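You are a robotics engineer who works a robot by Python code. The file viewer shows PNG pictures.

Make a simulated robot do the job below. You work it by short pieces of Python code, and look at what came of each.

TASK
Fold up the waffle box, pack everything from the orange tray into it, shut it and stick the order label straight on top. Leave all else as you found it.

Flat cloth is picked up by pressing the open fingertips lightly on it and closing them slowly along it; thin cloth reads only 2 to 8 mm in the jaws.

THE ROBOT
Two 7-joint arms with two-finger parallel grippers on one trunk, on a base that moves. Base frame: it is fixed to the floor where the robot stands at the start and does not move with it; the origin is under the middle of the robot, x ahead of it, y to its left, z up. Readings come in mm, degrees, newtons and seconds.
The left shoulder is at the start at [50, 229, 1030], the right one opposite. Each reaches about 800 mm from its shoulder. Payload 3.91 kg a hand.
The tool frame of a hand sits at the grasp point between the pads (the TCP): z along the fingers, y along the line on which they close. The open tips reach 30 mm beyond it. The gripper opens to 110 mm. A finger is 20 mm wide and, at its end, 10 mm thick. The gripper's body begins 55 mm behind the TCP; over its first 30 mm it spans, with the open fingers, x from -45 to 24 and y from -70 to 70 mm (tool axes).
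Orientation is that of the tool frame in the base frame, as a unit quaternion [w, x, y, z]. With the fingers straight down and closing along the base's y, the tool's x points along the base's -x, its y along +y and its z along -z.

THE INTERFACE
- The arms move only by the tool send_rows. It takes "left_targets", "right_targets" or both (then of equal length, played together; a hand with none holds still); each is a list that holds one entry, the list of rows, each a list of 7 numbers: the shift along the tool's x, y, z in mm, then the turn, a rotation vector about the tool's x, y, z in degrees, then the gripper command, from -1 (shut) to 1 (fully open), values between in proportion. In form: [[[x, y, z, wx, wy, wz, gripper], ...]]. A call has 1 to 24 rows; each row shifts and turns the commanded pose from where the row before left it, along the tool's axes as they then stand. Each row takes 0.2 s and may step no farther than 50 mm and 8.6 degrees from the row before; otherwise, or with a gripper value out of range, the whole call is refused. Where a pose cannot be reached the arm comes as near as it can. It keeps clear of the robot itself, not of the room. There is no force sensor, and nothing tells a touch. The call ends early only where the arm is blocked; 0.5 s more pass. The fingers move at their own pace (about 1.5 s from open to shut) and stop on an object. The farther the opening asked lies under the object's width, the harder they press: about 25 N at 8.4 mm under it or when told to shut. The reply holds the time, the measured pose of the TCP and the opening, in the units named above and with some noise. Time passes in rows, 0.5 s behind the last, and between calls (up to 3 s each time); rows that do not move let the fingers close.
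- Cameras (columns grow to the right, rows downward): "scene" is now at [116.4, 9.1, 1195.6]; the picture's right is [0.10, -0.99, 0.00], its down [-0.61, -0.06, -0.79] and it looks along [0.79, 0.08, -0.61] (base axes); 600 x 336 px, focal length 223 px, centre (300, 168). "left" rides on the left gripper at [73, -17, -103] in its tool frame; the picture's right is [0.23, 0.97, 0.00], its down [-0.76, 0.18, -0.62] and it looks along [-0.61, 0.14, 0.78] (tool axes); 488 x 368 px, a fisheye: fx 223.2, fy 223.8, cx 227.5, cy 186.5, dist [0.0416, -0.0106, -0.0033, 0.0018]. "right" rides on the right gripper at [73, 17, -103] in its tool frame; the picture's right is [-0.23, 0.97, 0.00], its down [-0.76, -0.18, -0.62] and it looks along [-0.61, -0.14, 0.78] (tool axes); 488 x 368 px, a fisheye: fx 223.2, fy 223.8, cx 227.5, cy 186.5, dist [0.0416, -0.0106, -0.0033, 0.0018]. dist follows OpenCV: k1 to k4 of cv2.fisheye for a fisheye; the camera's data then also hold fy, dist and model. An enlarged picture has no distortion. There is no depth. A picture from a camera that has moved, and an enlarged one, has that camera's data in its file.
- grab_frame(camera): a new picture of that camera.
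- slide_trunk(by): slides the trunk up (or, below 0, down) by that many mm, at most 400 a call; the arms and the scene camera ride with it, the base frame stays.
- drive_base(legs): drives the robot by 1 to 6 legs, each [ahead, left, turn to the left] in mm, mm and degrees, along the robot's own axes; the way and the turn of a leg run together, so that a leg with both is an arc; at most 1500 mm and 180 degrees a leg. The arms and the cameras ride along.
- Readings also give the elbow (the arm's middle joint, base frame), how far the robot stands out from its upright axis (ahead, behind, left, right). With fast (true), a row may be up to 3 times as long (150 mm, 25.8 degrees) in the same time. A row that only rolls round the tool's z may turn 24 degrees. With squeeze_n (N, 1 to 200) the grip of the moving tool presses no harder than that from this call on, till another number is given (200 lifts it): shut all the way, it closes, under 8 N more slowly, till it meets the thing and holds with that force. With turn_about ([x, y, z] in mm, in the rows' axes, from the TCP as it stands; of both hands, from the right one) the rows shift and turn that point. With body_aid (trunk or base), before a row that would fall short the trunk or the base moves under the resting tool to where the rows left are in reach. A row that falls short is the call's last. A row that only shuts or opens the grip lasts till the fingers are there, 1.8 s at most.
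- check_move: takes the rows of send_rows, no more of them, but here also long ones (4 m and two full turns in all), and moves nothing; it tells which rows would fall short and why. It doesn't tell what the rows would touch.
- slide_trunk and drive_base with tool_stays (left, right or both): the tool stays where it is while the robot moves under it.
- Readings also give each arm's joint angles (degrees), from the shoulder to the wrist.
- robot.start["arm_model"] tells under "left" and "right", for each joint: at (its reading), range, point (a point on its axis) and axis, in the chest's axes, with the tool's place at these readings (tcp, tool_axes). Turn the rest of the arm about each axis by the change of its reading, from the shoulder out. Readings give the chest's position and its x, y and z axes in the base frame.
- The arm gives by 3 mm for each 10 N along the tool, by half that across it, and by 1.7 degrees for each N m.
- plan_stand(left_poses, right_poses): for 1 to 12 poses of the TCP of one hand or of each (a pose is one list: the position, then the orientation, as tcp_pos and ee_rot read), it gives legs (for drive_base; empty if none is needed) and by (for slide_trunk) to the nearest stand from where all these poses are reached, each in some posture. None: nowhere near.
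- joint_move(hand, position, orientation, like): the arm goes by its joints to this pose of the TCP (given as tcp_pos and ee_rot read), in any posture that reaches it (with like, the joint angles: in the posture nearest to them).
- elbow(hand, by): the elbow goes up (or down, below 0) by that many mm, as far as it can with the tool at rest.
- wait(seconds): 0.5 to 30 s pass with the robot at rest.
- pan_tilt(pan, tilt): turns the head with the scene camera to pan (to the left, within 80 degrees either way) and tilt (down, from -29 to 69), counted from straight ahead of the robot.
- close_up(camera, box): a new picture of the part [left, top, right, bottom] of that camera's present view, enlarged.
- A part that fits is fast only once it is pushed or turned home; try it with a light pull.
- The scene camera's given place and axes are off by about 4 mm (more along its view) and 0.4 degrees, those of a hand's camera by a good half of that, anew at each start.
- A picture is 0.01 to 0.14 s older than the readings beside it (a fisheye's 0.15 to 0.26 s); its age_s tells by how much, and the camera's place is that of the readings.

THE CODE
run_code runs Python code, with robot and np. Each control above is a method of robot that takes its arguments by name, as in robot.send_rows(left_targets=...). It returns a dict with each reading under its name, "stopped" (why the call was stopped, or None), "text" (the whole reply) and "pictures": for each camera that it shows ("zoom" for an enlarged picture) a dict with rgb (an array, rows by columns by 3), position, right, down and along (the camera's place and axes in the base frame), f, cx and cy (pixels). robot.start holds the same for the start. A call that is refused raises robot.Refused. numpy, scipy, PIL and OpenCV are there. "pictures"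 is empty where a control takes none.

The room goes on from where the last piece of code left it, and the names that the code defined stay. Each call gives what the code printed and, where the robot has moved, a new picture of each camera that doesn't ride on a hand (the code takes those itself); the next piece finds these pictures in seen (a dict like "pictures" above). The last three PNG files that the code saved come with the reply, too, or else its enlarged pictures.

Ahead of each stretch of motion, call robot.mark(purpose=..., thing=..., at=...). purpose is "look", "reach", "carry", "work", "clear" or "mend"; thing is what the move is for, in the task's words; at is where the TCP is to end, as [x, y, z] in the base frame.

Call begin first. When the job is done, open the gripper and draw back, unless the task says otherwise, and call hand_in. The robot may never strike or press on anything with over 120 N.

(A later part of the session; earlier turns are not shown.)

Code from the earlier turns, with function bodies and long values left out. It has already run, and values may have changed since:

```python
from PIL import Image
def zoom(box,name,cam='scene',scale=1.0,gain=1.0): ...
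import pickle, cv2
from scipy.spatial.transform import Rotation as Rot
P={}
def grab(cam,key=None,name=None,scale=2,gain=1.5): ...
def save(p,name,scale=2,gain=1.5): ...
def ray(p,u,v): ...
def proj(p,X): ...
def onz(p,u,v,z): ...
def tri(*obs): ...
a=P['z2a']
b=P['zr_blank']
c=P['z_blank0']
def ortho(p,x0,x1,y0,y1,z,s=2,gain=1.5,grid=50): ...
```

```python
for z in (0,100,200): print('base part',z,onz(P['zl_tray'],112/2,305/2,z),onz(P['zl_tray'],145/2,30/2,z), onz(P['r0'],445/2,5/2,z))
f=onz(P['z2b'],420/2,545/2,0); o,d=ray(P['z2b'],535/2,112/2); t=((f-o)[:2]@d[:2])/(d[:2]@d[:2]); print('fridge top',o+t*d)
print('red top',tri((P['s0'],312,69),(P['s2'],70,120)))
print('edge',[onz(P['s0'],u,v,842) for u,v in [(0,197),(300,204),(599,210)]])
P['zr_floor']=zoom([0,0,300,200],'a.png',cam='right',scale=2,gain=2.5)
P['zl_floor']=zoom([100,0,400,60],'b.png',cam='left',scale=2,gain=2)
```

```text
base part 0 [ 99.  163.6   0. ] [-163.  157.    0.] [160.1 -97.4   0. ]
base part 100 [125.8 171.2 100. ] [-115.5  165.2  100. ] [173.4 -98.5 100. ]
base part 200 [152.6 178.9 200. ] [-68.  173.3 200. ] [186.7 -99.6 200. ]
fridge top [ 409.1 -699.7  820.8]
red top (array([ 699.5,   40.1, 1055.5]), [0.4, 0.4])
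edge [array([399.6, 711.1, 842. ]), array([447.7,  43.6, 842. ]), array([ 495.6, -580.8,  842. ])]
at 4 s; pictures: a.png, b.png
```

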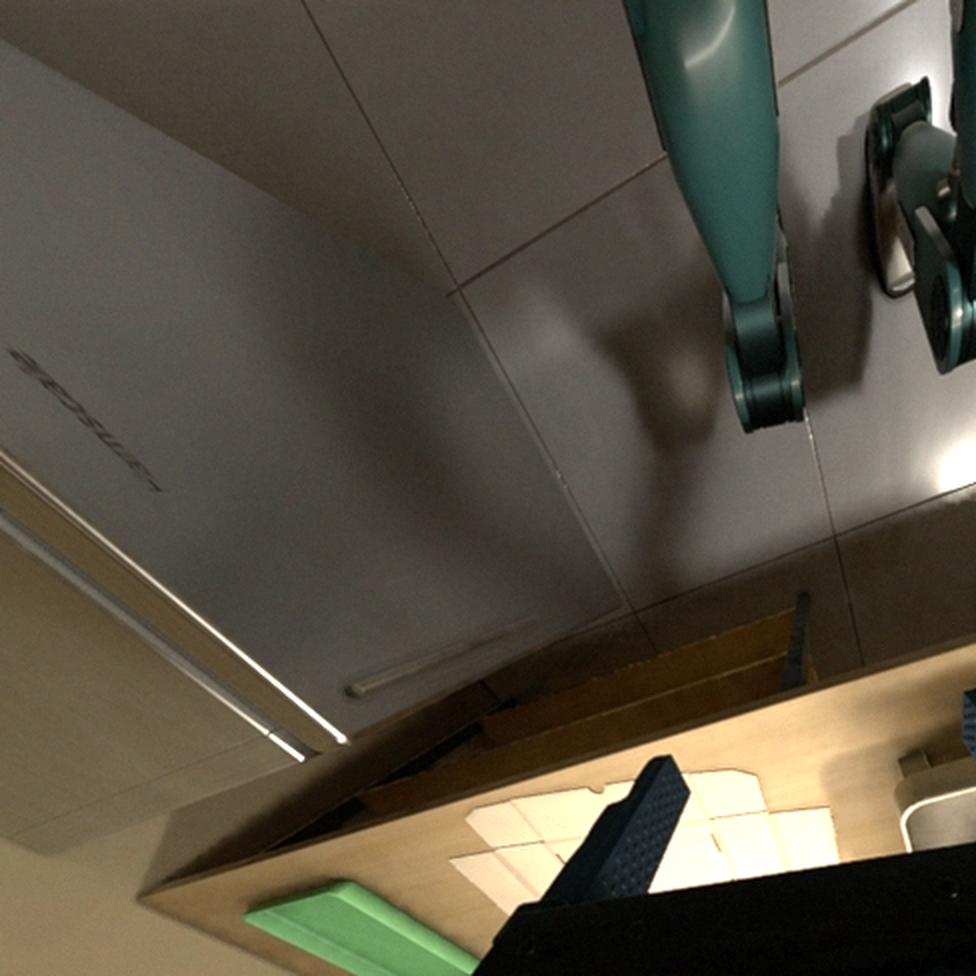

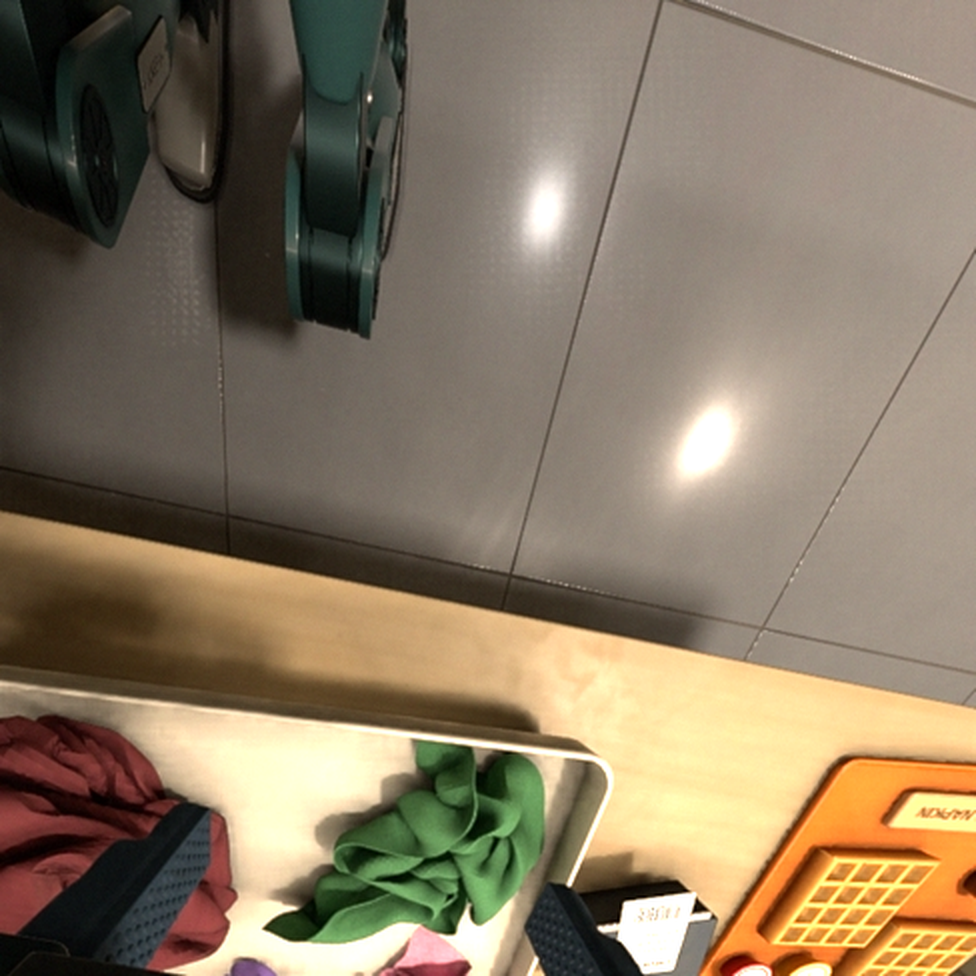

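```python
AM=robot.start['arm_model']
from scipy.optimize import least_squares
def fk(h,q):
    m=AM[h]; R=np.eye(3); t=np.zeros(3); pts=[]
    for i in range(7):
        p=np.array(m['point'][i]); a=np.array(m['axis'][i]); a=a/np.linalg.norm(a)
        pts.append(R@p+t)
        Ri=Rot.from_rotvec(a*np.radians(q[i]-m['at'][i])).as_matrix()
        t=t+R@(p-Ri@p); R=R@Ri
    return R@np.array(m['tcp'])+t, R@np.array(m['tool_axes']).T, pts
def ik(h,pos,R,q0,w=0.002):
    m=AM[h]; lo=np.array(m['range'])[:,0]+1; hi=np.array(m['range'])[:,1]-1
    q0=np.clip(q0,lo+1e-3,hi-1e-3)
    def f(q):
        p,Rr,_=fk(h,q); return np.r_[p-pos,200*Rot.from_matrix(Rr@R.T).as_rotvec(),w*(q-q0)]
    s=least_squares(f,q0,bounds=(lo,hi),max_nfev=60); return s.x,np.linalg.norm(s.fun[:6])
def Rtool(z,y):
    z=np.array(z,float);z/=np.linalg.norm(z);y=np.array(y,float);y=y-z*(y@z);y/=np.linalg.norm(y);return np.stack([np.cross(y,z),y,z],1)
sd=lambda a:np.sin(np.radians(a)); cd=lambda a:np.cos(np.radians(a))
tests={'vert':([515,-40,870],Rtool([0,0,-1],[0,1,0])),
'vert far':([700,-160,870],Rtool([0,0,-1],[0,1,0])),
'back40':([620,-160,890],Rtool([-sd(40),0,-cd(40)],[0,1,0])),
'fwd50':([560,-160,890],Rtool([sd(50),0,-cd(50)],[0,1,0])),
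'front45':([370,-40,850],Rtool([sd(45),0,-cd(45)],[0,1,0])),
'front80':([390,-40,840],Rtool([sd(85),0,-cd(85)],[0,1,0])),
'side45':([500,-230,860],Rtool([0,sd(45),-cd(45)],[-1,0,0])),
'side45b':([500,-230,860],Rtool([0,sd(45),-cd(45)],[1,0,0])),
'sidein':([515,-100,900],Rtool([0,-sd(40),-cd(40)],[0,1,0])),
}
for H in (1031,1150,1270):
    print(H)
    for k,(p,R) in tests.items():
        q,e=ik('right',np.array(p)-[0,0,H],R,np.array([70,30,-50,80,-40,80,-60.]))
        print('  ',k,round(e,1),q.round(),fk('right',q)[2][3]+[0,0,H])
```

```text
1031
   vert 0.0 [  91.   16.  -86.   77.  -90.   94. -119.] [ 353.9 -293.  1038. ]
   vert far 31.1 [  93.   -2.  -93.    7.  -87.   86. -170.] [ 358.7 -196.2 1044.6]
   back40 66.9 [  97.   -2. -146.   11.  -27.  114. -170.] [ 359.  -204.7 1051.7]
   fwd50 0.0 [ 105.   42. -111.  113. -136.   64.  -93.] [ 287.  -422.2 1086. ]
   front45 0.0 [  97.   18. -107.  135. -135.   97.  -60.] [ 349.  -307.1 1063.3]
   front80 0.0 [ 110.  -18. -144.  129. -149.  114.  -15.] [ 330.2 -124.  1114.6]
   side45 125.3 [ 121.   56. -146.  117. -120.    5. -171.] [ 215.3 -479.2 1112.1]
   side45b 0.0 [ 64.  56. -59.  87. -64.  78. -66.] [ 223.3 -476.   957.1]
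   sidein 0.0 [ 103.    3. -108.   68.  -91.  114. -122.] [ 353.9 -226.8 1095.5]
1150
   vert 0.0 [  81.   15.  -94.   74.  -96.   82. -120.] [ 351.3 -288.5 1103.1]
   vert far 35.4 [  82.   -2.  -97.    7.  -85.   75. -170.] [ 355.8 -196.5 1105.4]
   back40 70.8 [  82.   -2.  -88.    7.  -87.  108. -169.] [ 356.4 -199.1 1107.8]
   fwd50 0.0 [  98.   35. -127.  107. -154.   56.  -74.] [ 313.3 -392.2 1174.1]
   front45 0.0 [  87.   12. -125.  126. -152.   91.  -51.] [ 355.6 -278.1 1123.4]
   front80 26.6 [  85.  -11. -146.  112. -163.  114.  -27.] [ 349.7 -158.3 1108.6]
   side45 51.0 [  97.   43. -146.   75. -163.  -50. -131.] [ 285.9 -430.8 1161.8]
   side45b 0.0 [ 54.  52. -63.  79. -66.  69. -78.] [ 219.3 -463.6 1036.7]
   sidein 0.0 [  90.    1. -112.   64.  -99.  106. -118.] [ 360.4 -216.5 1143.4]
1270
   vert 0.0 [  71.   10. -101.   62. -100.   70. -124.] [ 341.7 -260.8 1167.9]
   vert far 56.7 [  71.   -2.  -95.    7.  -89.   61. -170.] [ 342.1 -198.  1168.9]
   back40 90.1 [  72.   -2.  -90.    7.  -87.   94. -170.] [ 344.8 -200.  1176.2]
   fwd50 6.9 [  92.   17. -146.   92. -163.   49.  -48.] [ 349.5 -311.4 1263.5]
   front45 0.0 [  76.    5. -138.  108. -163.   82.  -42.] [ 346.7 -241.  1178.5]
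   front80 63.5 [  66.  -12. -146.   88. -163.  109.  -30.] [ 318.5 -151.8 1134. ]
   side45 17.4 [  82.   34. -146.   60. -163.  -50. -134.] [ 308.1 -393.3 1215.9]
   side45b 0.0 [ 46.  43. -66.  61. -65.  64. -94.] [ 229.2 -425.8 1109.8]
   sidein 0.0 [  76.   -5. -118.   48. -104.   95. -121.] [ 345.8 -181.9 1187.6]
at 4 s; pictures: none, as the robot has not moved
```

```python
robot.mark(purpose='reach',thing='waffle box blank',at=[490,-515,1122])
r=robot.drive_base(legs=[[70,-420,4.25]]); print(r['text'])
r=robot.pan_tilt(pan=-4,tilt=42)
S=r
p=grab('scene','s3','a.png'); print({k:v for k,v in p.items() if k!='rgb'})
grab('left','l3','b.png',gain=1); grab('right','r3','c.png',gain=1)
```

```text
time_s: 13.3
left_tcp_pos: [567.6, -72.6, 1162.1]
left_ee_rot: [0.0, -0.033, 0.999, 0.0]
left_width: 110.1
left_joint angles: [133.2, 29.9, -108.8, 53.2, -62.2, 115.2, -156.6]
left_elbow: [307.8, 2.5, 1213.6]
right_tcp_pos: [481.8, -483.1, 1121.5]
right_ee_rot: [0.001, -0.033, 0.999, 0.001]
right_width: 109.9
right_joint angles: [120.8, 30.9, -78.4, 90.6, -60.6, 115.2, -110.8]
right_elbow: [384.2, -734.4, 1177.1]
trunk travel left (down, up): [-250.0, 253.0]
robot x, y, heading: [73.6, -380.6, 4.2]
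stands out: [555.0, 295.0, 434.0, 438.0]
chest position: [78.0, -382.6, 1029.1]
chest axes: [[0.9979, 0.0654, -0.0004], [-0.0654, 0.9979, 0.0], [0.0004, 0.0, 1.0]]
head pan, tilt: [-37.9, 31.9]
stopped in leg 1: the robot was blocked; the commanded pose is now the measured one
{'position': array([ 190.6, -380.6, 1188.9]), 'right': array([-0., -1.,  0.]), 'down': array([-0.7,  0. , -0.7]), 'along': array([ 0.7, -0. , -0.7]), 'f': 222.6, 'cx': 300.0, 'cy': 168.0, 'age_s': 0.039}
at 15 s; pictures: scene, a.png, b.png, c.png
```

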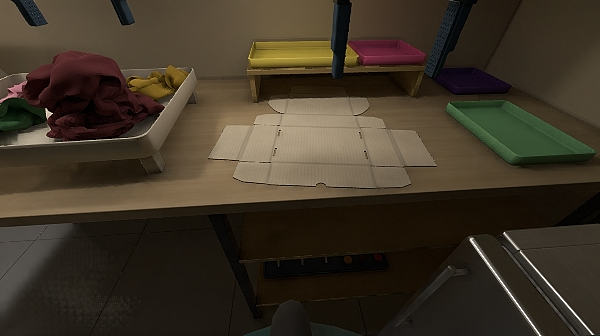

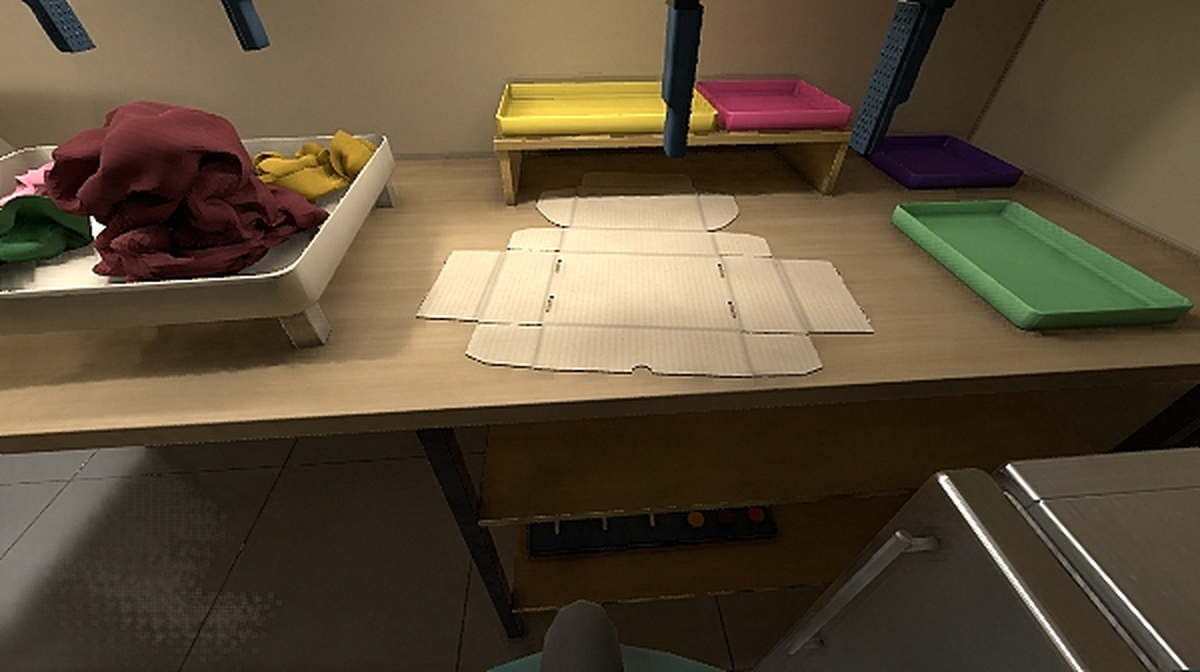

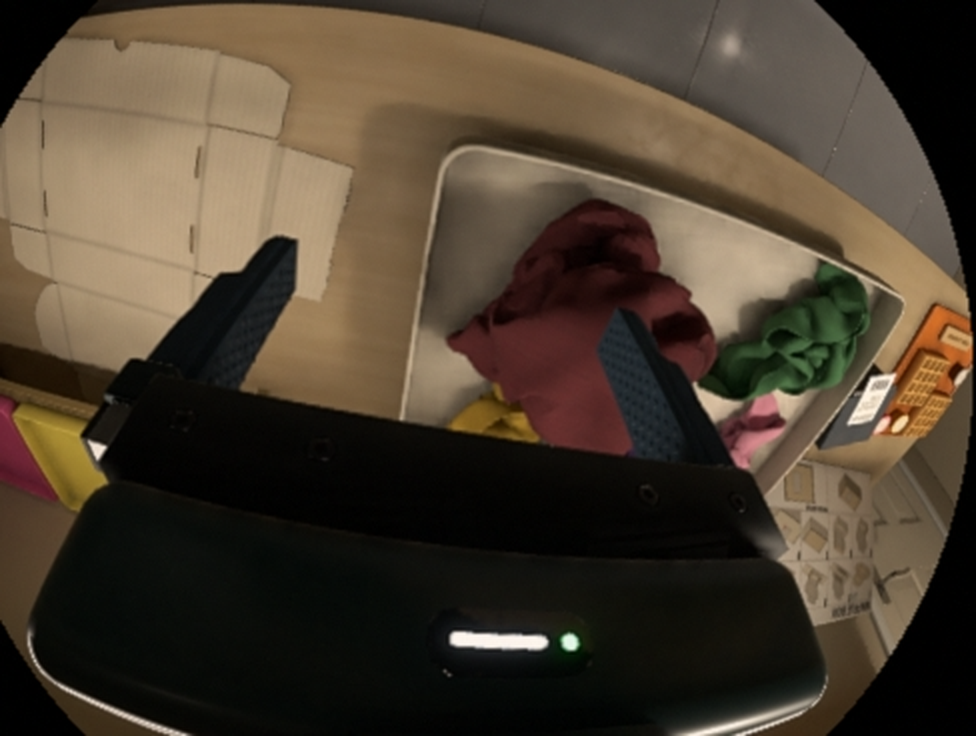

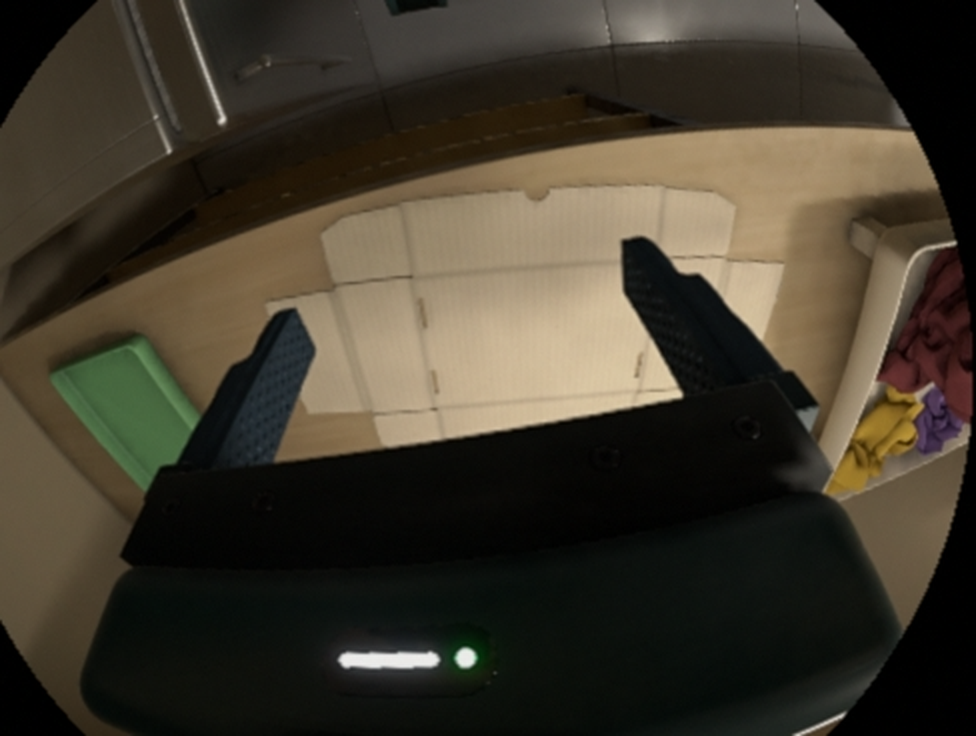

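```python
P['zr3a']=zoom([0,0,300,100],'a.png',cam='right',scale=2,gain=3)
P['zs3a']=zoom([220,200,600,336],'b.png',scale=2,gain=3)
P['zl3a']=zoom([0,0,150,80],'c.png',cam='left',scale=2,gain=3)
```

```text
at 15 s; pictures: a.png, b.png, c.png
```

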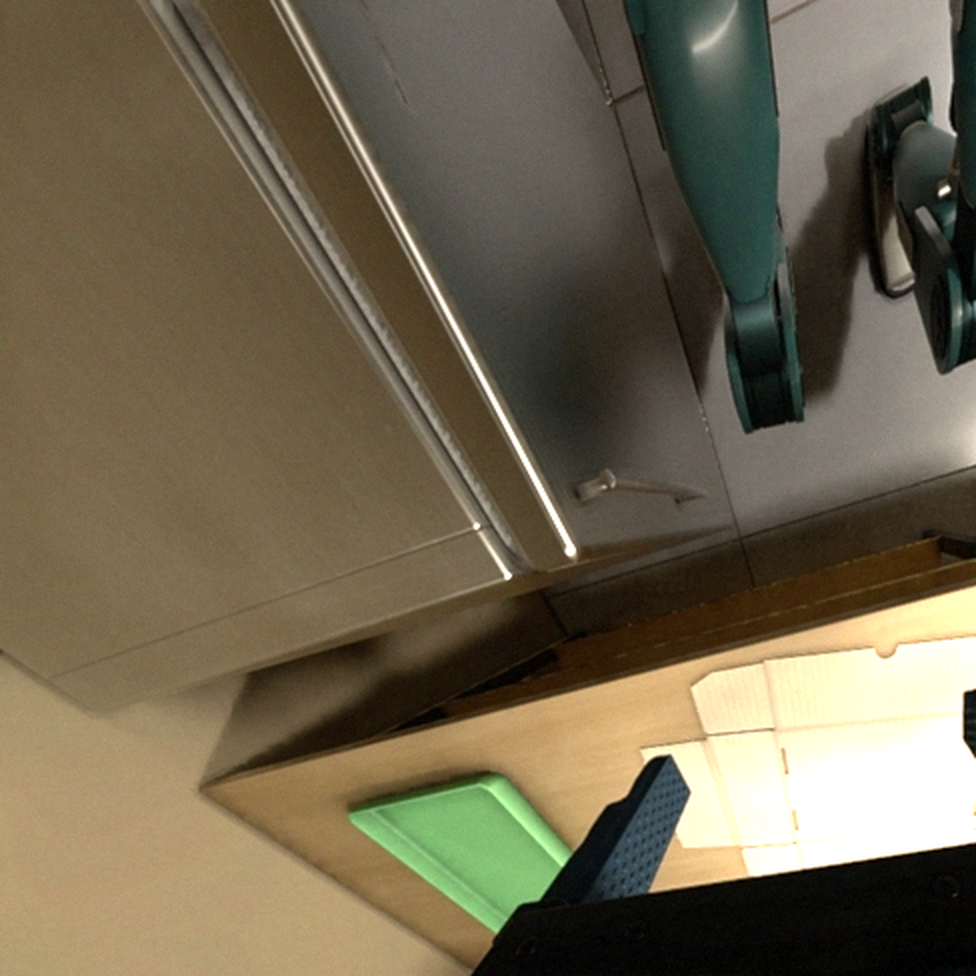

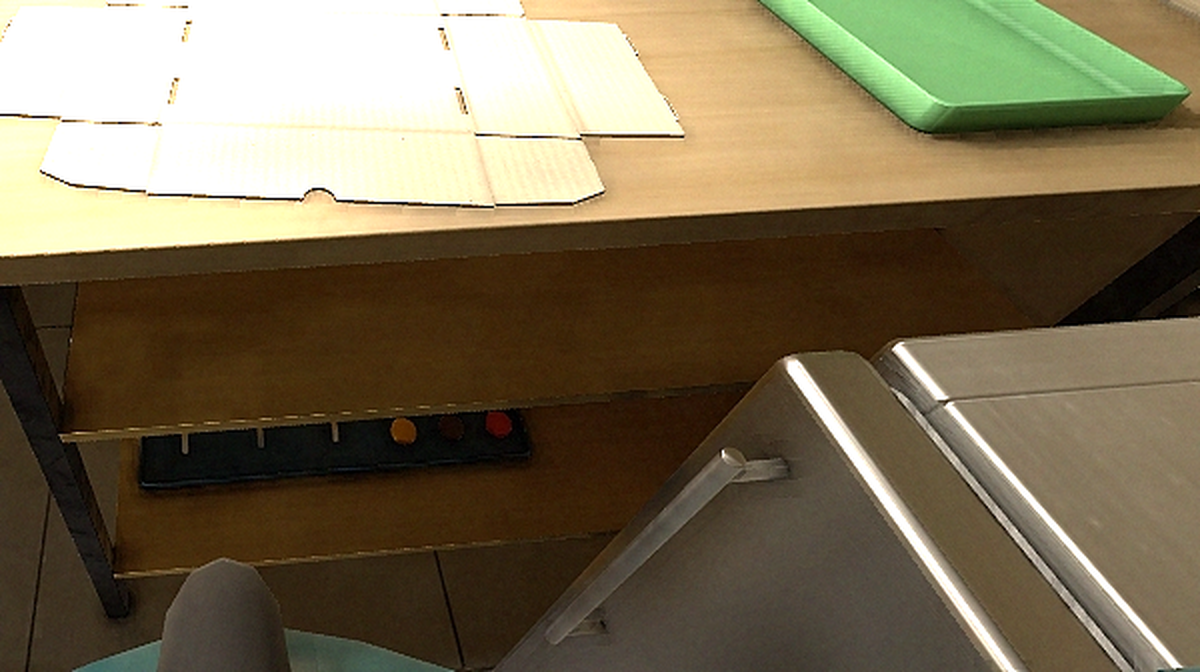

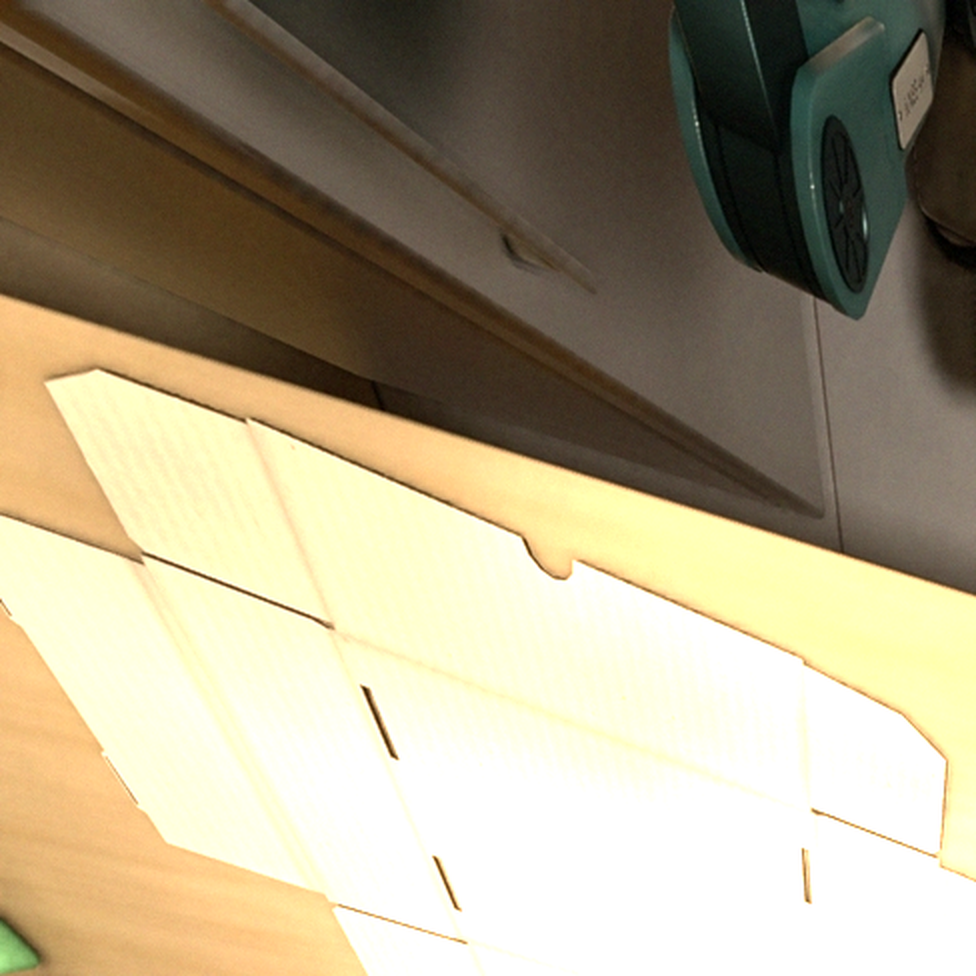

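```python
P['z3']=zoom([200,80,445,200],'x.png')
P['z3L']=zoom([200,105,330,195],'x.png'); P['z3R']=zoom([315,105,445,195],'x.png'); P['z3B']=zoom([250,65,400,130],'x.png')
P['zl3']=zoom([20,30,170,170],'x.png',cam='left'); P['zr3']=zoom([150,100,380,215],'x.png',cam='right')
Image.fromarray(ortho(P['z3'],440,1120,-760,-120,840,s=1.6,gain=1.7)).save('a.png')
Image.fromarray(ortho(P['zl3'],440,1120,-760,-120,840,s=1.6,gain=1.3)).save('b.png')
Image.fromarray(ortho(P['zr3'],440,1120,-760,-120,840,s=1.6,gain=1.3)).save('c.png')
r=robot.grab_frame(camera='scene'); print(r['text'])
np.set_printoptions(precision=4); print({k:v for k,v in r['pictures']['scene'].items() if k!='rgb'}); np.set_printoptions(precision=1)
```

```text
taken
{'position': array([ 190.6, -380.6, 1188.9]), 'right': array([-0.0052, -1.    ,  0.    ]), 'down': array([-0.6681,  0.0035, -0.744 ]), 'along': array([ 0.744 , -0.0039, -0.6681]), 'f': 222.6, 'cx': 300.0, 'cy': 168.0, 'age_s': 0.039}
at 15 s; pictures: a.png, b.png, c.png
```

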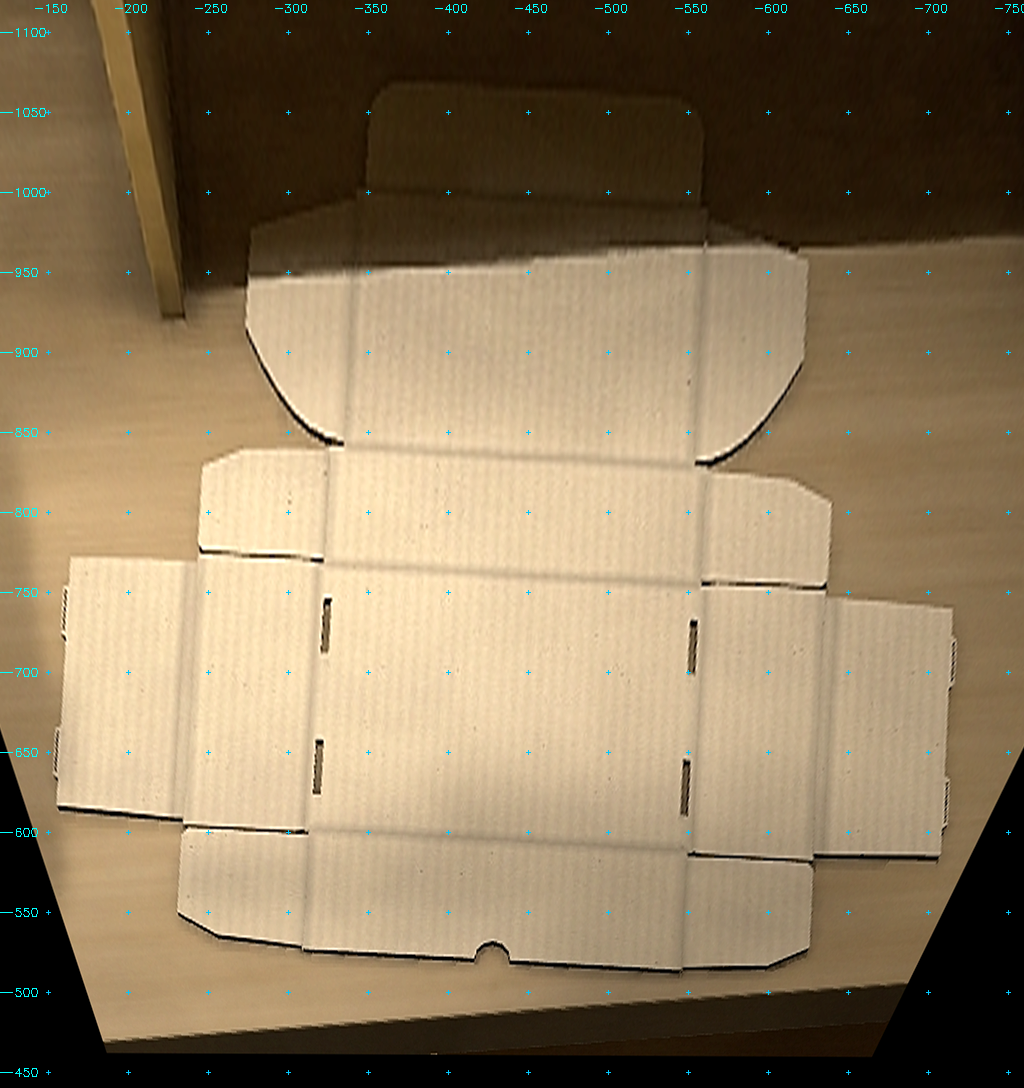

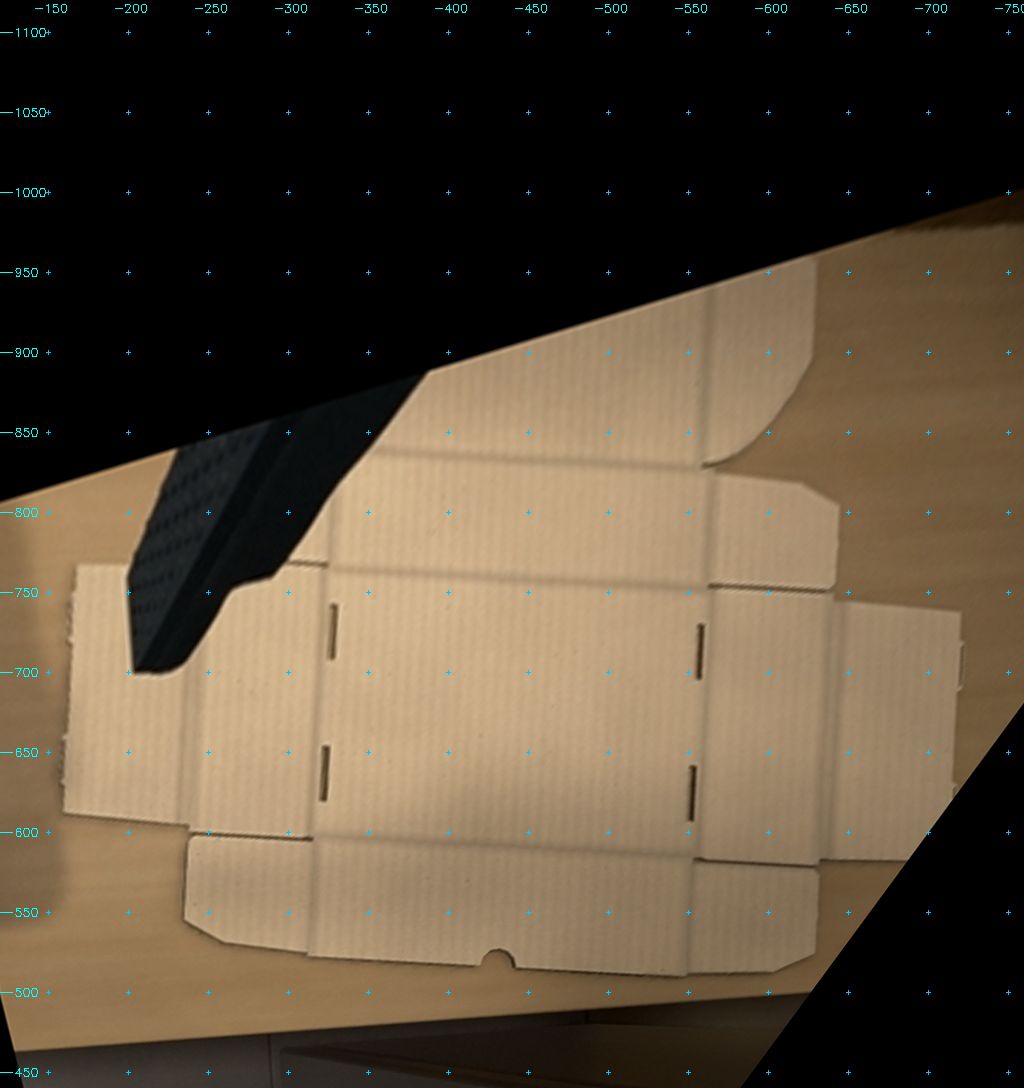

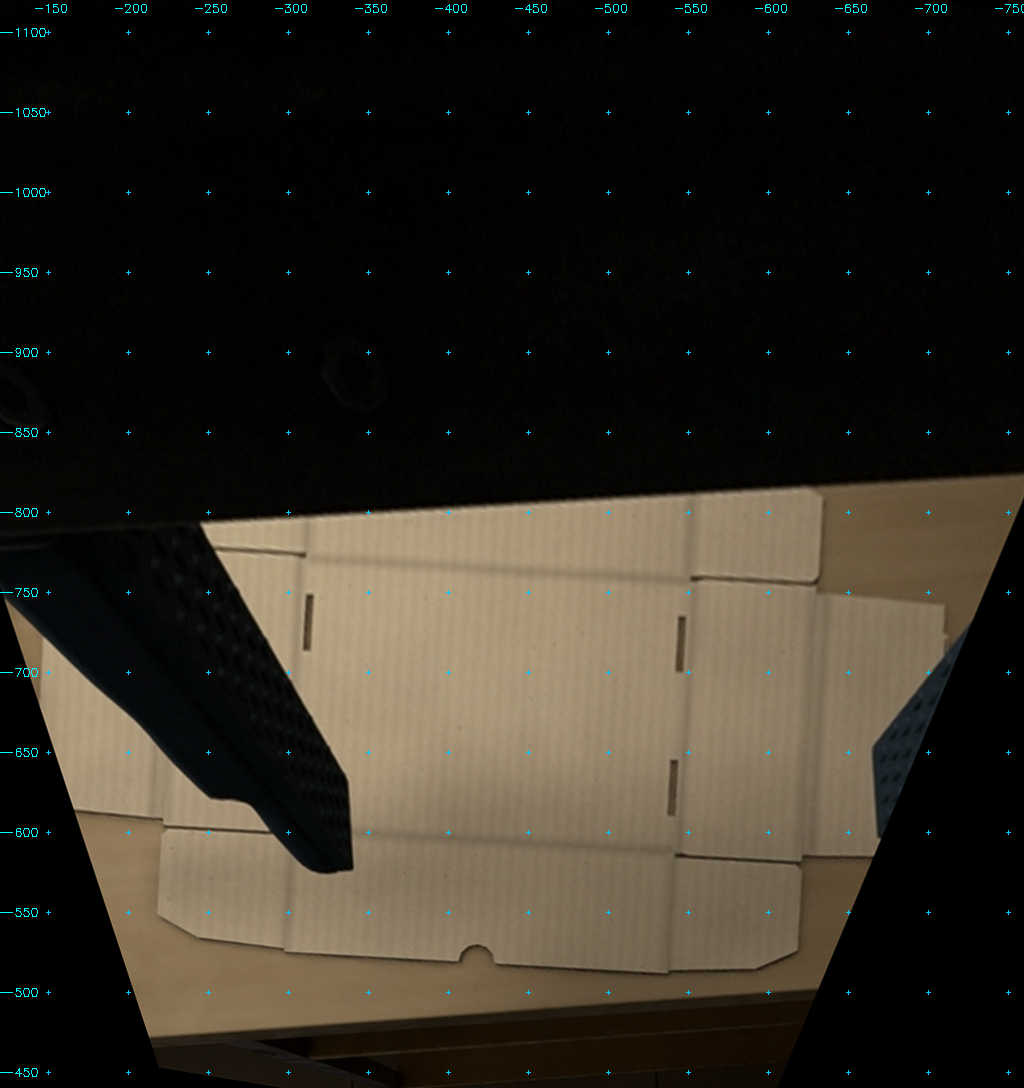

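```python
from scipy.ndimage import map_coordinates, gaussian_filter1d
def frame(x,y,th,z):
    T=np.eye(4); T[:3,:3]=Rot.from_euler('z',th,degrees=True).as_matrix(); T[:3,3]=[x,y,z]; return T
def tf(T,X): X=np.array(X,float); return X@T[:3,:3].T+T[:3,3]
def samp(p,X):
    uv=proj(p,X.reshape(-1,3)); g=p['rgb'].astype(float).mean(2)
    return map_coordinates(g,[uv[:,1]-0.5,uv[:,0]-0.5],order=1,cval=np.nan).reshape(X.shape[:-1])
def crease(p,T,axis,c,s0,s1,win=12):
    # line at coordinate c on 'axis' (0:u,1:v), between s0..s1 along the other
    a=np.arange(c-win,c+win,0.25); s=np.arange(s0,s1,0.5)
    A,Sg=np.meshgrid(a,s,indexing='ij'); X=np.zeros(A.shape+(3,)); X[...,axis]=A; X[...,1-axis]=Sg
    g=samp(p,tf(T,X)).mean(1)
    if np.isnan(g).any() or g.min()<25: return None
    g=np.log(g); d=gaussian_filter1d(g,5,mode='nearest')-gaussian_filter1d(g,20,mode='nearest')
    i=np.argmin(d[8:-8])+8; Xb=np.zeros(3); Xb[axis]=a[i]; Xb[1-axis]=(s0+s1)/2
    return proj(p,tf(T,Xb))[0], a[i], d[i]
views={'z2a':frame(678,-438,-3.3,840),'z3':frame(678,-435,-3.3,840),'z3L':frame(678,-435,-3.3,840),'z3R':frame(678,-435,-3.3,840),'zl3':frame(675,-439,-3.3,840),'zr3':frame(679,-427,-3.3,840),'z_blank0':frame(678,-438,-3.3,840)}
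lines={'F':(0,-83,[(-100,-50),(-25,25),(50,85)]),'B':(0,83,[(-100,-50),(-25,25),(50,100)]),'T':(0,159,[(-90,-50),(-25,25),(40,80)]),
'Le':(1,118,[(-150,-95),(95,150),(-22,22)]),'Re':(1,-118,[(-150,-95),(95,150),(-22,22)]),'Ls':(1,200,[(-70,-10),(10,70)]),'Rs':(1,-200,[(-70,-10),(10,70)])}
OBS=[]
for k,T in views.items():
    out=[]
    for nm,(ax,c,segs) in lines.items():
        for sg in segs:
            o=crease(P[k],T,ax,c,*sg)
            if o is not None and o[2]<-0.012:
                n2=nm+('m' if sg==(-22,22) else '')
                OBS.append((k,n2,ax,o[0])); out.append(f'{n2}{sg[0]}:{o[1]:.1f}')
    print(k,' '.join(out))
```

```text
z2a F-100:-85.2 F-25:-84.8 F50:-84.5 B-100:79.8 B-25:80.0 B50:80.8 T-90:153.2 T-25:153.5 T40:154.0 Le-150:116.8 Le95:119.0 Lem-22:121.0 Re-150:-116.5 Re95:-113.8 Rem-22:-118.5 Ls-70:203.0 Ls10:202.8 Rs-70:-199.5 Rs10:-199.5
z3 F-100:-83.2 F-25:-83.0 F50:-83.2 B-100:82.5 B-25:82.2 B50:82.5 T-90:156.2 T-25:155.8 T40:155.8 Le-150:116.2 Le95:117.8 Lem-22:120.2 Re-150:-119.8 Re95:-117.2 Rem-22:-122.0 Ls-70:203.0 Ls10:202.5 Rs-70:-204.0 Rs10:-204.0
z3L F-25:-83.0 F50:-83.2 B-25:82.0 B50:82.2 T-25:155.8 T40:155.8 Le-150:116.2 Le95:117.8 Lem-22:120.2 Ls-70:202.8 Ls10:202.5
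z3R F-100:-83.2 F-25:-83.0 B-100:82.5 B-25:82.0 T-90:156.0 T-25:155.8 Re-150:-119.5 Re95:-117.5 Rem-22:-122.0 Rs-70:-204.0 Rs10:-204.0
zl3 F-100:-83.0 F-25:-83.0 F50:-83.2 B-100:84.8 B-25:84.0 B50:84.2 T-90:159.5 T-25:159.0 T40:158.8 Le-150:117.5 Le95:127.8 Lem-22:122.0 Re-150:-118.5 Re95:-117.0 Rem-22:-121.2 Ls-70:204.5 Rs-70:-203.2 Rs10:-203.8
zr3 F-100:-83.5 F-25:-83.2 F50:-83.5 B-100:86.2 B-25:86.2 B50:86.5 Le-150:120.2 Le95:122.2 Lem-22:127.8 Re-150:-118.8 Re95:-117.2 Rem-22:-121.5 Ls-70:190.0 Rs-70:-204.5 Rs10:-205.0
z_blank0 F-100:-83.0 F-25:-83.0 F50:-83.2 B-100:81.2 B-25:81.0 B50:81.2 T-90:154.8 T-25:154.2 T40:154.2 Le-150:109.5 Le95:112.5 Lem-22:114.2 Re-150:-125.0 Re95:-121.0 Rem-22:-126.5 Ls-70:196.0 Ls10:196.0 Rs-70:-208.0 Rs10:-207.8
at 15 s; pictures: none, as the robot has not moved
```

```python
camof={'z2a':'scene','z3':'scene','z3L':'scene','z3R':'scene','z_blank0':'scene','zl3':'left','zr3':'right'}
CAL={c:np.zeros(6) for c in ('scene','left','right')}
def corr(p,e):
    Rm=np.stack([p['right'],p['down'],p['along']],1).astype(float)
    U,_,Vt=np.linalg.svd(Rm); Rm=U@Vt
    R2=Rm@Rot.from_rotvec(np.radians(e[3:])).as_matrix()
    q=dict(p); q['position']=np.array(p['position'])+Rm@e[:3]; q['right'],q['down'],q['along']=R2.T; return q
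OB=[o for o in OBS if not (o[0]=='zl3' and o[1]=='Le' ) and not (o[0]=='zr3' and o[1] in('Ls','Lem'))]
def lineval(nm,g):
    return {'F':-g[0],'B':g[0],'T':g[1],'Le':g[2],'Re':-g[2],'Lem':g[3],'Rem':-g[3],'Ls':g[4],'Rs':-g[4]}[nm]
sig={'scene':np.array([3,3,5,.3,.3,.3]),'left':np.array([1.7,1.7,2.5,.17,.17,.17]),'right':np.array([1.7,1.7,2.5,.17,.17,.17])}
def res(x,zfix=None):
    T=frame(*x[:4]); Ti=np.linalg.inv(T); g=x[4:9]; E={'scene':x[9:15],'left':x[15:21],'right':x[21:27]}
    out=[]; C={k:corr(P[k],E[c]) for k,c in camof.items()}
    for k,nm,ax,uv in OB:
        X=tf(Ti,onz(C[k],*uv,x[3]))
        if k in('z2a','z_blank0'): X=X+np.r_[x[27:29],0]
        out.append((X[ax]-lineval(nm,g))/0.5)
    for c in E: out+=list(E[c]/sig[c])
    out+=list(x[27:29]/1.0)
    if zfix: out.append((x[3]-zfix)/0.2)
    return np.array(out)
x0=np.r_[678,-435,-3.3,845,82,155,117,121,203,np.zeros(20)]
s=least_squares(res,x0,loss='soft_l1'); J=s.jac; cov=np.linalg.inv(J.T@J)
np.set_printoptions(precision=2)
print(s.x[:9],np.sqrt(np.diag(cov))[:4]); print(s.x[9:27].reshape(3,6),s.x[27:]); print(np.abs(s.fun[:len(OB)]).mean(),s.fun[:len(OB)].round(1))
```

```text
[ 671.59 -430.14   -2.94  852.48   81.33  153.97  114.79  118.09  198.22] [1.39 1.31 0.11 2.26]
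[[-4.61 -3.19  2.85  0.35  0.04 -0.15]
 [-1.51  0.01  0.04 -0.01  0.01 -0.09]
 [-0.97  0.63  3.62  0.04 -0.16 -0.16]] [-0.21 -0.35]
0.38539559838232934 [-0.3  0.3  0.4  0.  -0.2  0.5  0.1 -0.3 -0.  -0.1  0.6 -0.2 -0.2  0.4  0.   0.9 -0.7  0.7 -1.  -0.5  0.3  0.2  0.2 -0.1  0.6  0.6 -0.2 -0.1 -0.6
  0.7 -0.2 -0.4  0.7 -0.1  0.6 -0.7  0.7 -0.7  0.3  0.2 -0.6  0.1 -0.2 -0.1 -0.6  0.7 -0.2  0.1 -0.7 -0.5  0.3  0.2 -0.6  0.1 -0.2  0.1  0.2 -0.1
  0.7 -0.7 -0.5  0.2  0.4  0.1 -0.7  0.5  0.2 -0.2 -0.2  0.1 -0.2  0.1 -0.3  0.4  1.  -0.8 -1.   0.1  0.1 -0.3 -0.   0.8 -0.4  0.4  0.   0.2 -0.
  0.9 -1.  -0.4  0.1 -0.  -0.4 -0.5  0.3  0.6 -0.1  0.1 -0.2  0.4 -0.1 -0.3  0.3 -0.3  0.6 -0.9  1.1 -1. ]
at 15 s; pictures: none, as the robot has not moved
```

```python
CAL={'scene':s.x[9:15].copy(),'left':s.x[15:21].copy(),'right':s.x[21:27].copy()}
def C(k,cam=None):
    p=P[k] if isinstance(k,str) else k
    return corr(p,CAL[cam or p.get('cam') or camof[k]])
ZT=849.5
im=ortho(C('z3'),440,1120,-760,-120,852.5,s=1.6,gain=1.7); Image.fromarray(im).save('a.png')
e=[onz(C('zr3'),*proj(P['zr3'],[x,y,840])[0],ZT) for x,y in [(474,-225),(501,-625)]]; print(e)
e=[onz(C('zl3'),*proj(P['zl3'],[x,y,840])[0],ZT) for x,y in [(464,-150),(499,-620)]]; print(e)
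e=[onz(C('z3'),*proj(P['z3'],[x,y,840])[0],ZT) for x,y in [(469,-185),(505,-680)]]; print(e)
def q2R(q): return Rot.from_quat([q[1],q[2],q[3],q[0]]).as_matrix()
def R2q(R): x,y,z,w=Rot.from_matrix(R).as_quat(); return [w,x,y,z]
CMD={}; GR={'left':1.0,'right':1.0}; LAST={}
def upd(r):
    for k,v in r.items():
        if k not in('pictures',): LAST[k]=v
def sync(r,hands=('left','right')):
    upd(r)
    for h in hands: CMD[h]=(np.array(r[h+'_tcp_pos'],float),q2R(r[h+'_ee_rot']))
sync(S); print(S['text'])
def g_of(w): return float(np.clip(w/55.0-1,-1,1))
def tip2tcp(p,R): return np.array(p,float)-30*R[:,2]
def tipof(h,meas=False):
    p,R=(np.array(LAST[h+'_tcp_pos']),q2R(LAST[h+'_ee_rot'])) if meas else CMD[h]
    return p+30*R[:,2],R
def interp(A,B,t):
    return (A[0]+(B[0]-A[0])*t, A[1]@Rot.from_rotvec(t*Rot.from_matrix(A[1].T@B[1]).as_rotvec()).as_matrix(), A[2]+(B[2]-A[2])*t)
def path(h,wps,start=None):
    """wps: (tip,R,grip,step_mm[,step_deg]) in base frame -> list of (tip,R,grip), one per row"""
    cur=start or (*tipof(h),GR[h]); out=[]
    for w in wps:
        B=(np.array(w[0],float),w[1] if w[1] is not None else cur[1],w[2] if w[2] is not None else cur[2])
        st=w[3] if len(w)>3 else 40; sa=w[4] if len(w)>4 else 8
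        ang=np.degrees(np.linalg.norm(Rot.from_matrix(cur[1].T@B[1]).as_rotvec()))
        n=max(1,int(np.ceil(max(np.linalg.norm(B[0]-cur[0])/st,ang/sa)-1e-6)))
        out+=[interp(cur,B,(i+1)/n) for i in range(n)]; cur=B
    return out
def torows(h,seq,start=None):
    p,R=start or CMD[h]; rows=[]; poses=[]
    for tp,R2,g in seq:
        p2=tip2tcp(tp,R2); rows.append([*map(float,R.T@(p2-p)),*map(float,np.degrees(Rot.from_matrix(R.T@R2).as_rotvec())),float(g)]); p,R=p2,R2; poses.append((p,R))
    return rows,poses
def status(F=None):
    for h in('left','right'):
        tm,Rm=tipof(h,True); tc,Rc=tipof(h)
        Fi=np.linalg.inv(F) if F is not None else np.eye(4)
        print(h,'tip',tf(Fi,tm).round(1),'meas-cmd',(Fi[:3,:3]@(tm-tc)).round(1),'rot',(Fi[:3,:3]@np.degrees(Rot.from_matrix(Rm@Rc.T).as_rotvec())).round(1),'w',LAST[h+'_width'],'q',np.round(LAST[h+'_joint angles']).astype(int),'elb',np.round(LAST[h+'_elbow']).astype(int))
def play(left=None,right=None,F=None,quiet=False,**kw):
    seqs={h:list(q) for h,q in(('left',left),('right',right)) if q}
    n=max(len(q) for q in seqs.values())
    for q in seqs.values(): q+= [q[-1]]*(n-len(q))
    nc=int(np.ceil(n/24)); sz=int(np.ceil(n/nc))
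    for i in range(0,n,sz):
        a={};ps={}
        for h,q in seqs.items():
            rows,poses=torows(h,q[i:i+sz]); a[h+'_targets']=[rows]; ps[h]=poses[-1]
        r=robot.send_rows(**a,**kw); upd(r)
        for h in seqs: CMD[h]=ps[h]; GR[h]=a[h+'_targets'][0][-1][6]
        extra=[l for l in r['text'].split('\n') if l.split(':')[0] not in r]
        if extra: print('NOTE',extra)
        if r['stopped']:
            print('STOPPED',r['stopped']); status(F); sync(r,list(seqs)); return False
    if not quiet: status(F)
    return True
def check(h,seq):
    idx=np.unique(np.linspace(0,len(seq)-1,min(24,len(seq))).round().astype(int))
    rows,_=torows(h,[seq[i] for i in idx]); r=robot.check_move(**{h+'_targets':[rows]}); print(h,r['text'])
def mk(purpose,thing,seq): robot.mark(purpose=purpose,thing=thing,at=[round(float(v),1) for v in tip2tcp(seq[-1][0],seq[-1][1])])
def BP(F,p,z,y,g=None,*a): return (tf(F,p),F[:3,:3]@Rtool(z,y),g,*a)
B0=frame(671.6,-430.1,-2.94,852.5)
lean=[sd(30),0,-cd(30)]
seq=path('left',[BP(B0,[-66,60,200],lean,[0,1,0],1),BP(B0,[-66,20,15],lean,[0,1,0],1)])
check('left',seq); print(len(seq))
```

```text
[array([ 473.68, -236.03,  849.5 ]), array([ 500.28, -623.19,  849.5 ])]
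[array([ 465.46, -150.5 ,  849.5 ]), array([ 500.31, -610.25,  849.5 ])]
[array([ 468.88, -185.32,  849.5 ]), array([ 506.01, -670.44,  849.5 ])]
time_s: 14.7
left_tcp_pos: [567.3, -72.6, 1162.3]
left_ee_rot: [0.0, -0.033, 0.999, 0.0]
left_width: 110.1
left_joint angles: [133.2, 29.9, -108.8, 53.2, -62.1, 115.2, -156.6]
left_elbow: [307.8, 2.5, 1213.6]
right_tcp_pos: [481.5, -483.0, 1121.7]
right_ee_rot: [0.001, -0.033, 0.999, 0.001]
right_width: 109.9
right_joint angles: [120.8, 30.9, -78.5, 90.6, -60.6, 115.2, -110.8]
right_elbow: [384.2, -734.4, 1177.1]
trunk travel left (down, up): [-250.0, 253.0]
robot x, y, heading: [73.6, -380.6, 4.2]
stands out: [555.0, 295.0, 434.0, 438.0]
chest position: [77.7, -382.6, 1029.1]
chest axes: [[0.9979, 0.0654, 0.0], [-0.0654, 0.9979, 0.0], [0.0, 0.0, 1.0]]
head pan, tilt: [-4.1, 41.9]
left left hand would fall short: row 11, 12, 13 (row 11: the arm would meet the other arm; short by 38.0 mm and 0.0 degrees; another posture of the arm reaches the last pose; with body_aid the robot looks for a place from which the rows are in reach)
13
at 15 s; pictures: scene, a.png
```

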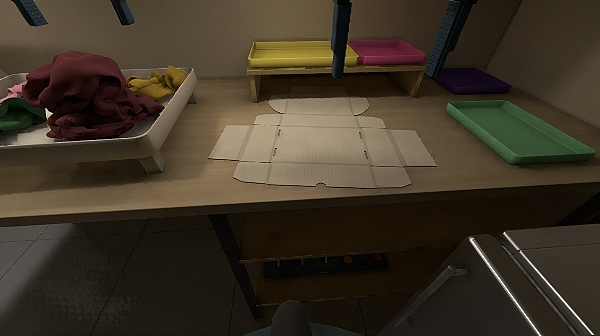

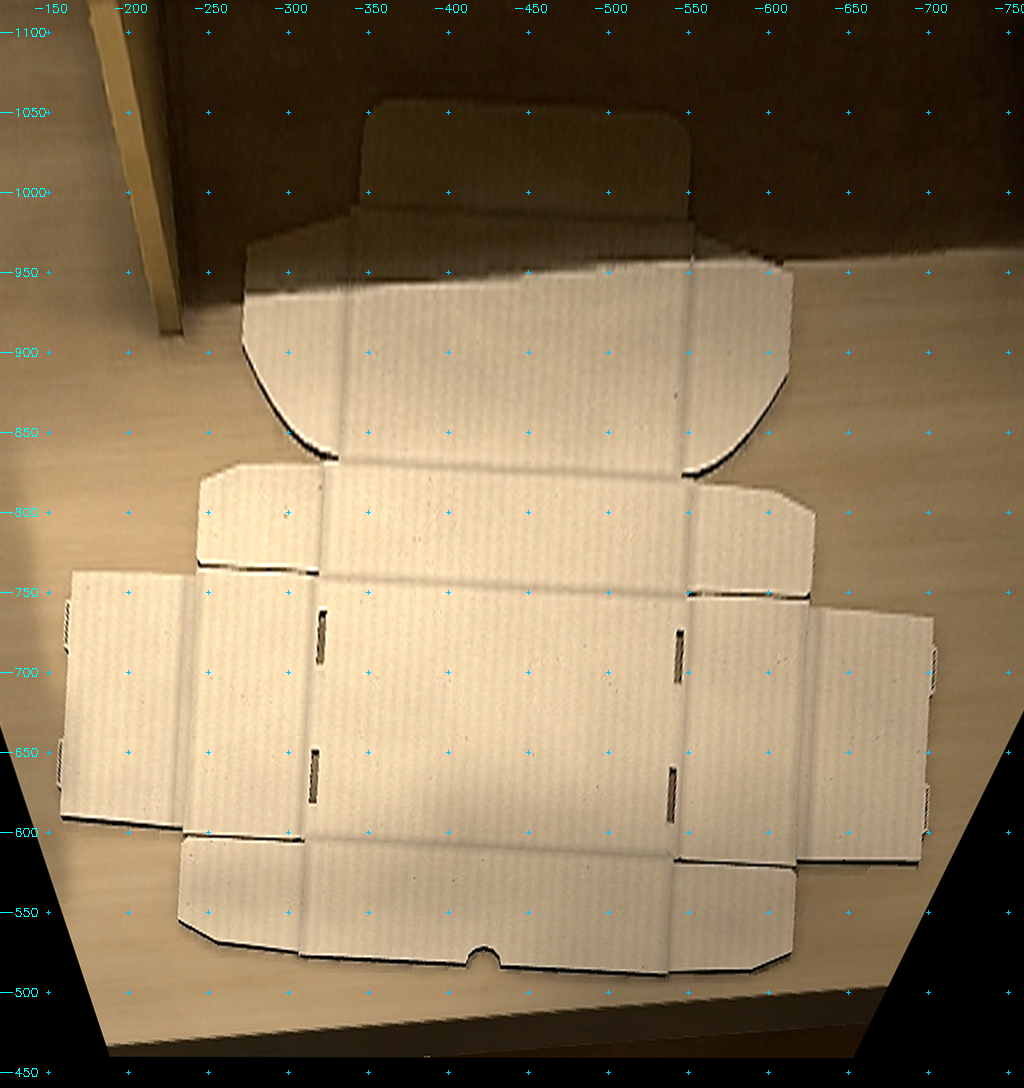

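```python
W=frame(486.6,-430,4.25,852.5)
B1=W@frame(50,25,0,0)
def chestT():
    T=np.eye(4); T[:3,:3]=np.array(LAST['chest axes']).T; U,_,Vt=np.linalg.svd(T[:3,:3]); T[:3,:3]=U@Vt; T[:3,3]=LAST['chest position']; return T
def myik(h,tip,R,q0=None,w=0.002):
    Ti=np.linalg.inv(chestT()); q0=np.array(LAST[h+'_joint angles'] if q0 is None else q0,float)
    return ik(h,tf(Ti,tip2tcp(tip,R)),Ti[:3,:3]@R,q0,w)
def track(h,seq,q0=None,every=1,F=None):
    q=q0; T=chestT(); Fi=np.linalg.inv(W if F is None else F)
    for i,(tp,R,g) in enumerate(seq):
        q,e=myik(h,tp,R,q,0.01)
        if i%every==0 or i==len(seq)-1:
            pts=fk(h,q)[2]; print(i,round(e,1),q.round().astype(int),'elb',tf(Fi,tf(T,pts[3])).round().astype(int),'wr',tf(Fi,tf(T,pts[5])).round().astype(int))
    return q
def finger(p,R,side,w): # tip-centre pose such that the pad's tip edge of finger 'side' (+1: tool +y) is at p
    return np.array(p,float)-side*w/2*R[:,1]
def lifterR(yaw,slope): return Rtool([sd(yaw)*cd(slope),cd(yaw)*cd(slope),-sd(slope)],[0,0,-1])
Rl=lifterR(25,10)
pl=finger(np.array([240,-150,10])-75*lifterR(25,0)[:,2]+[0,0,45],Rl,1,110)
tgtR=(tf(B1,pl),B1[:3,:3]@Rl,1.0)
mid=BP(B1,[90,-205,210],[0.2,sd(40),-cd(40)],[1,0,0],1)
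seqR=path('right',[mid,tgtR]); track('right',seqR,every=3)
check('right',seqR)
```

```text
0 0.0 [ 120   33  -79   88  -60  114 -108] elb [-125 -305  316] wr [  8 -75 457]
3 0.0 [117  38 -81  82 -58 109 -97] elb [-133 -331  297] wr [  51 -143  444]
6 0.0 [115  43 -82  76 -56 104 -86] elb [-142 -353  279] wr [  79 -211  424]
9 0.0 [112  48 -83  72 -54  97 -74] elb [-154 -372  263] wr [  93 -271  401]
12 0.0 [110  53 -84  70 -53  88 -60] elb [-167 -387  248] wr [  97 -319  375]
15 0.0 [104  49 -84  59 -45  87 -49] elb [-148 -376  233] wr [ 134 -346  330]
18 0.0 [ 99  47 -84  51 -36  85 -36] elb [-134 -366  212] wr [ 159 -368  279]
21 0.0 [ 93  45 -84  46 -27  81 -22] elb [-127 -361  190] wr [ 171 -382  225]
24 0.0 [ 87  45 -83  45 -20  72  -7] elb [-126 -361  168] wr [ 173 -385  176]
26 0.0 [ 84  46 -84  47 -15  65   3] elb [-129 -363  155] wr [ 171 -381  147]
right every row is in reach
at 15 s; pictures: scene
```

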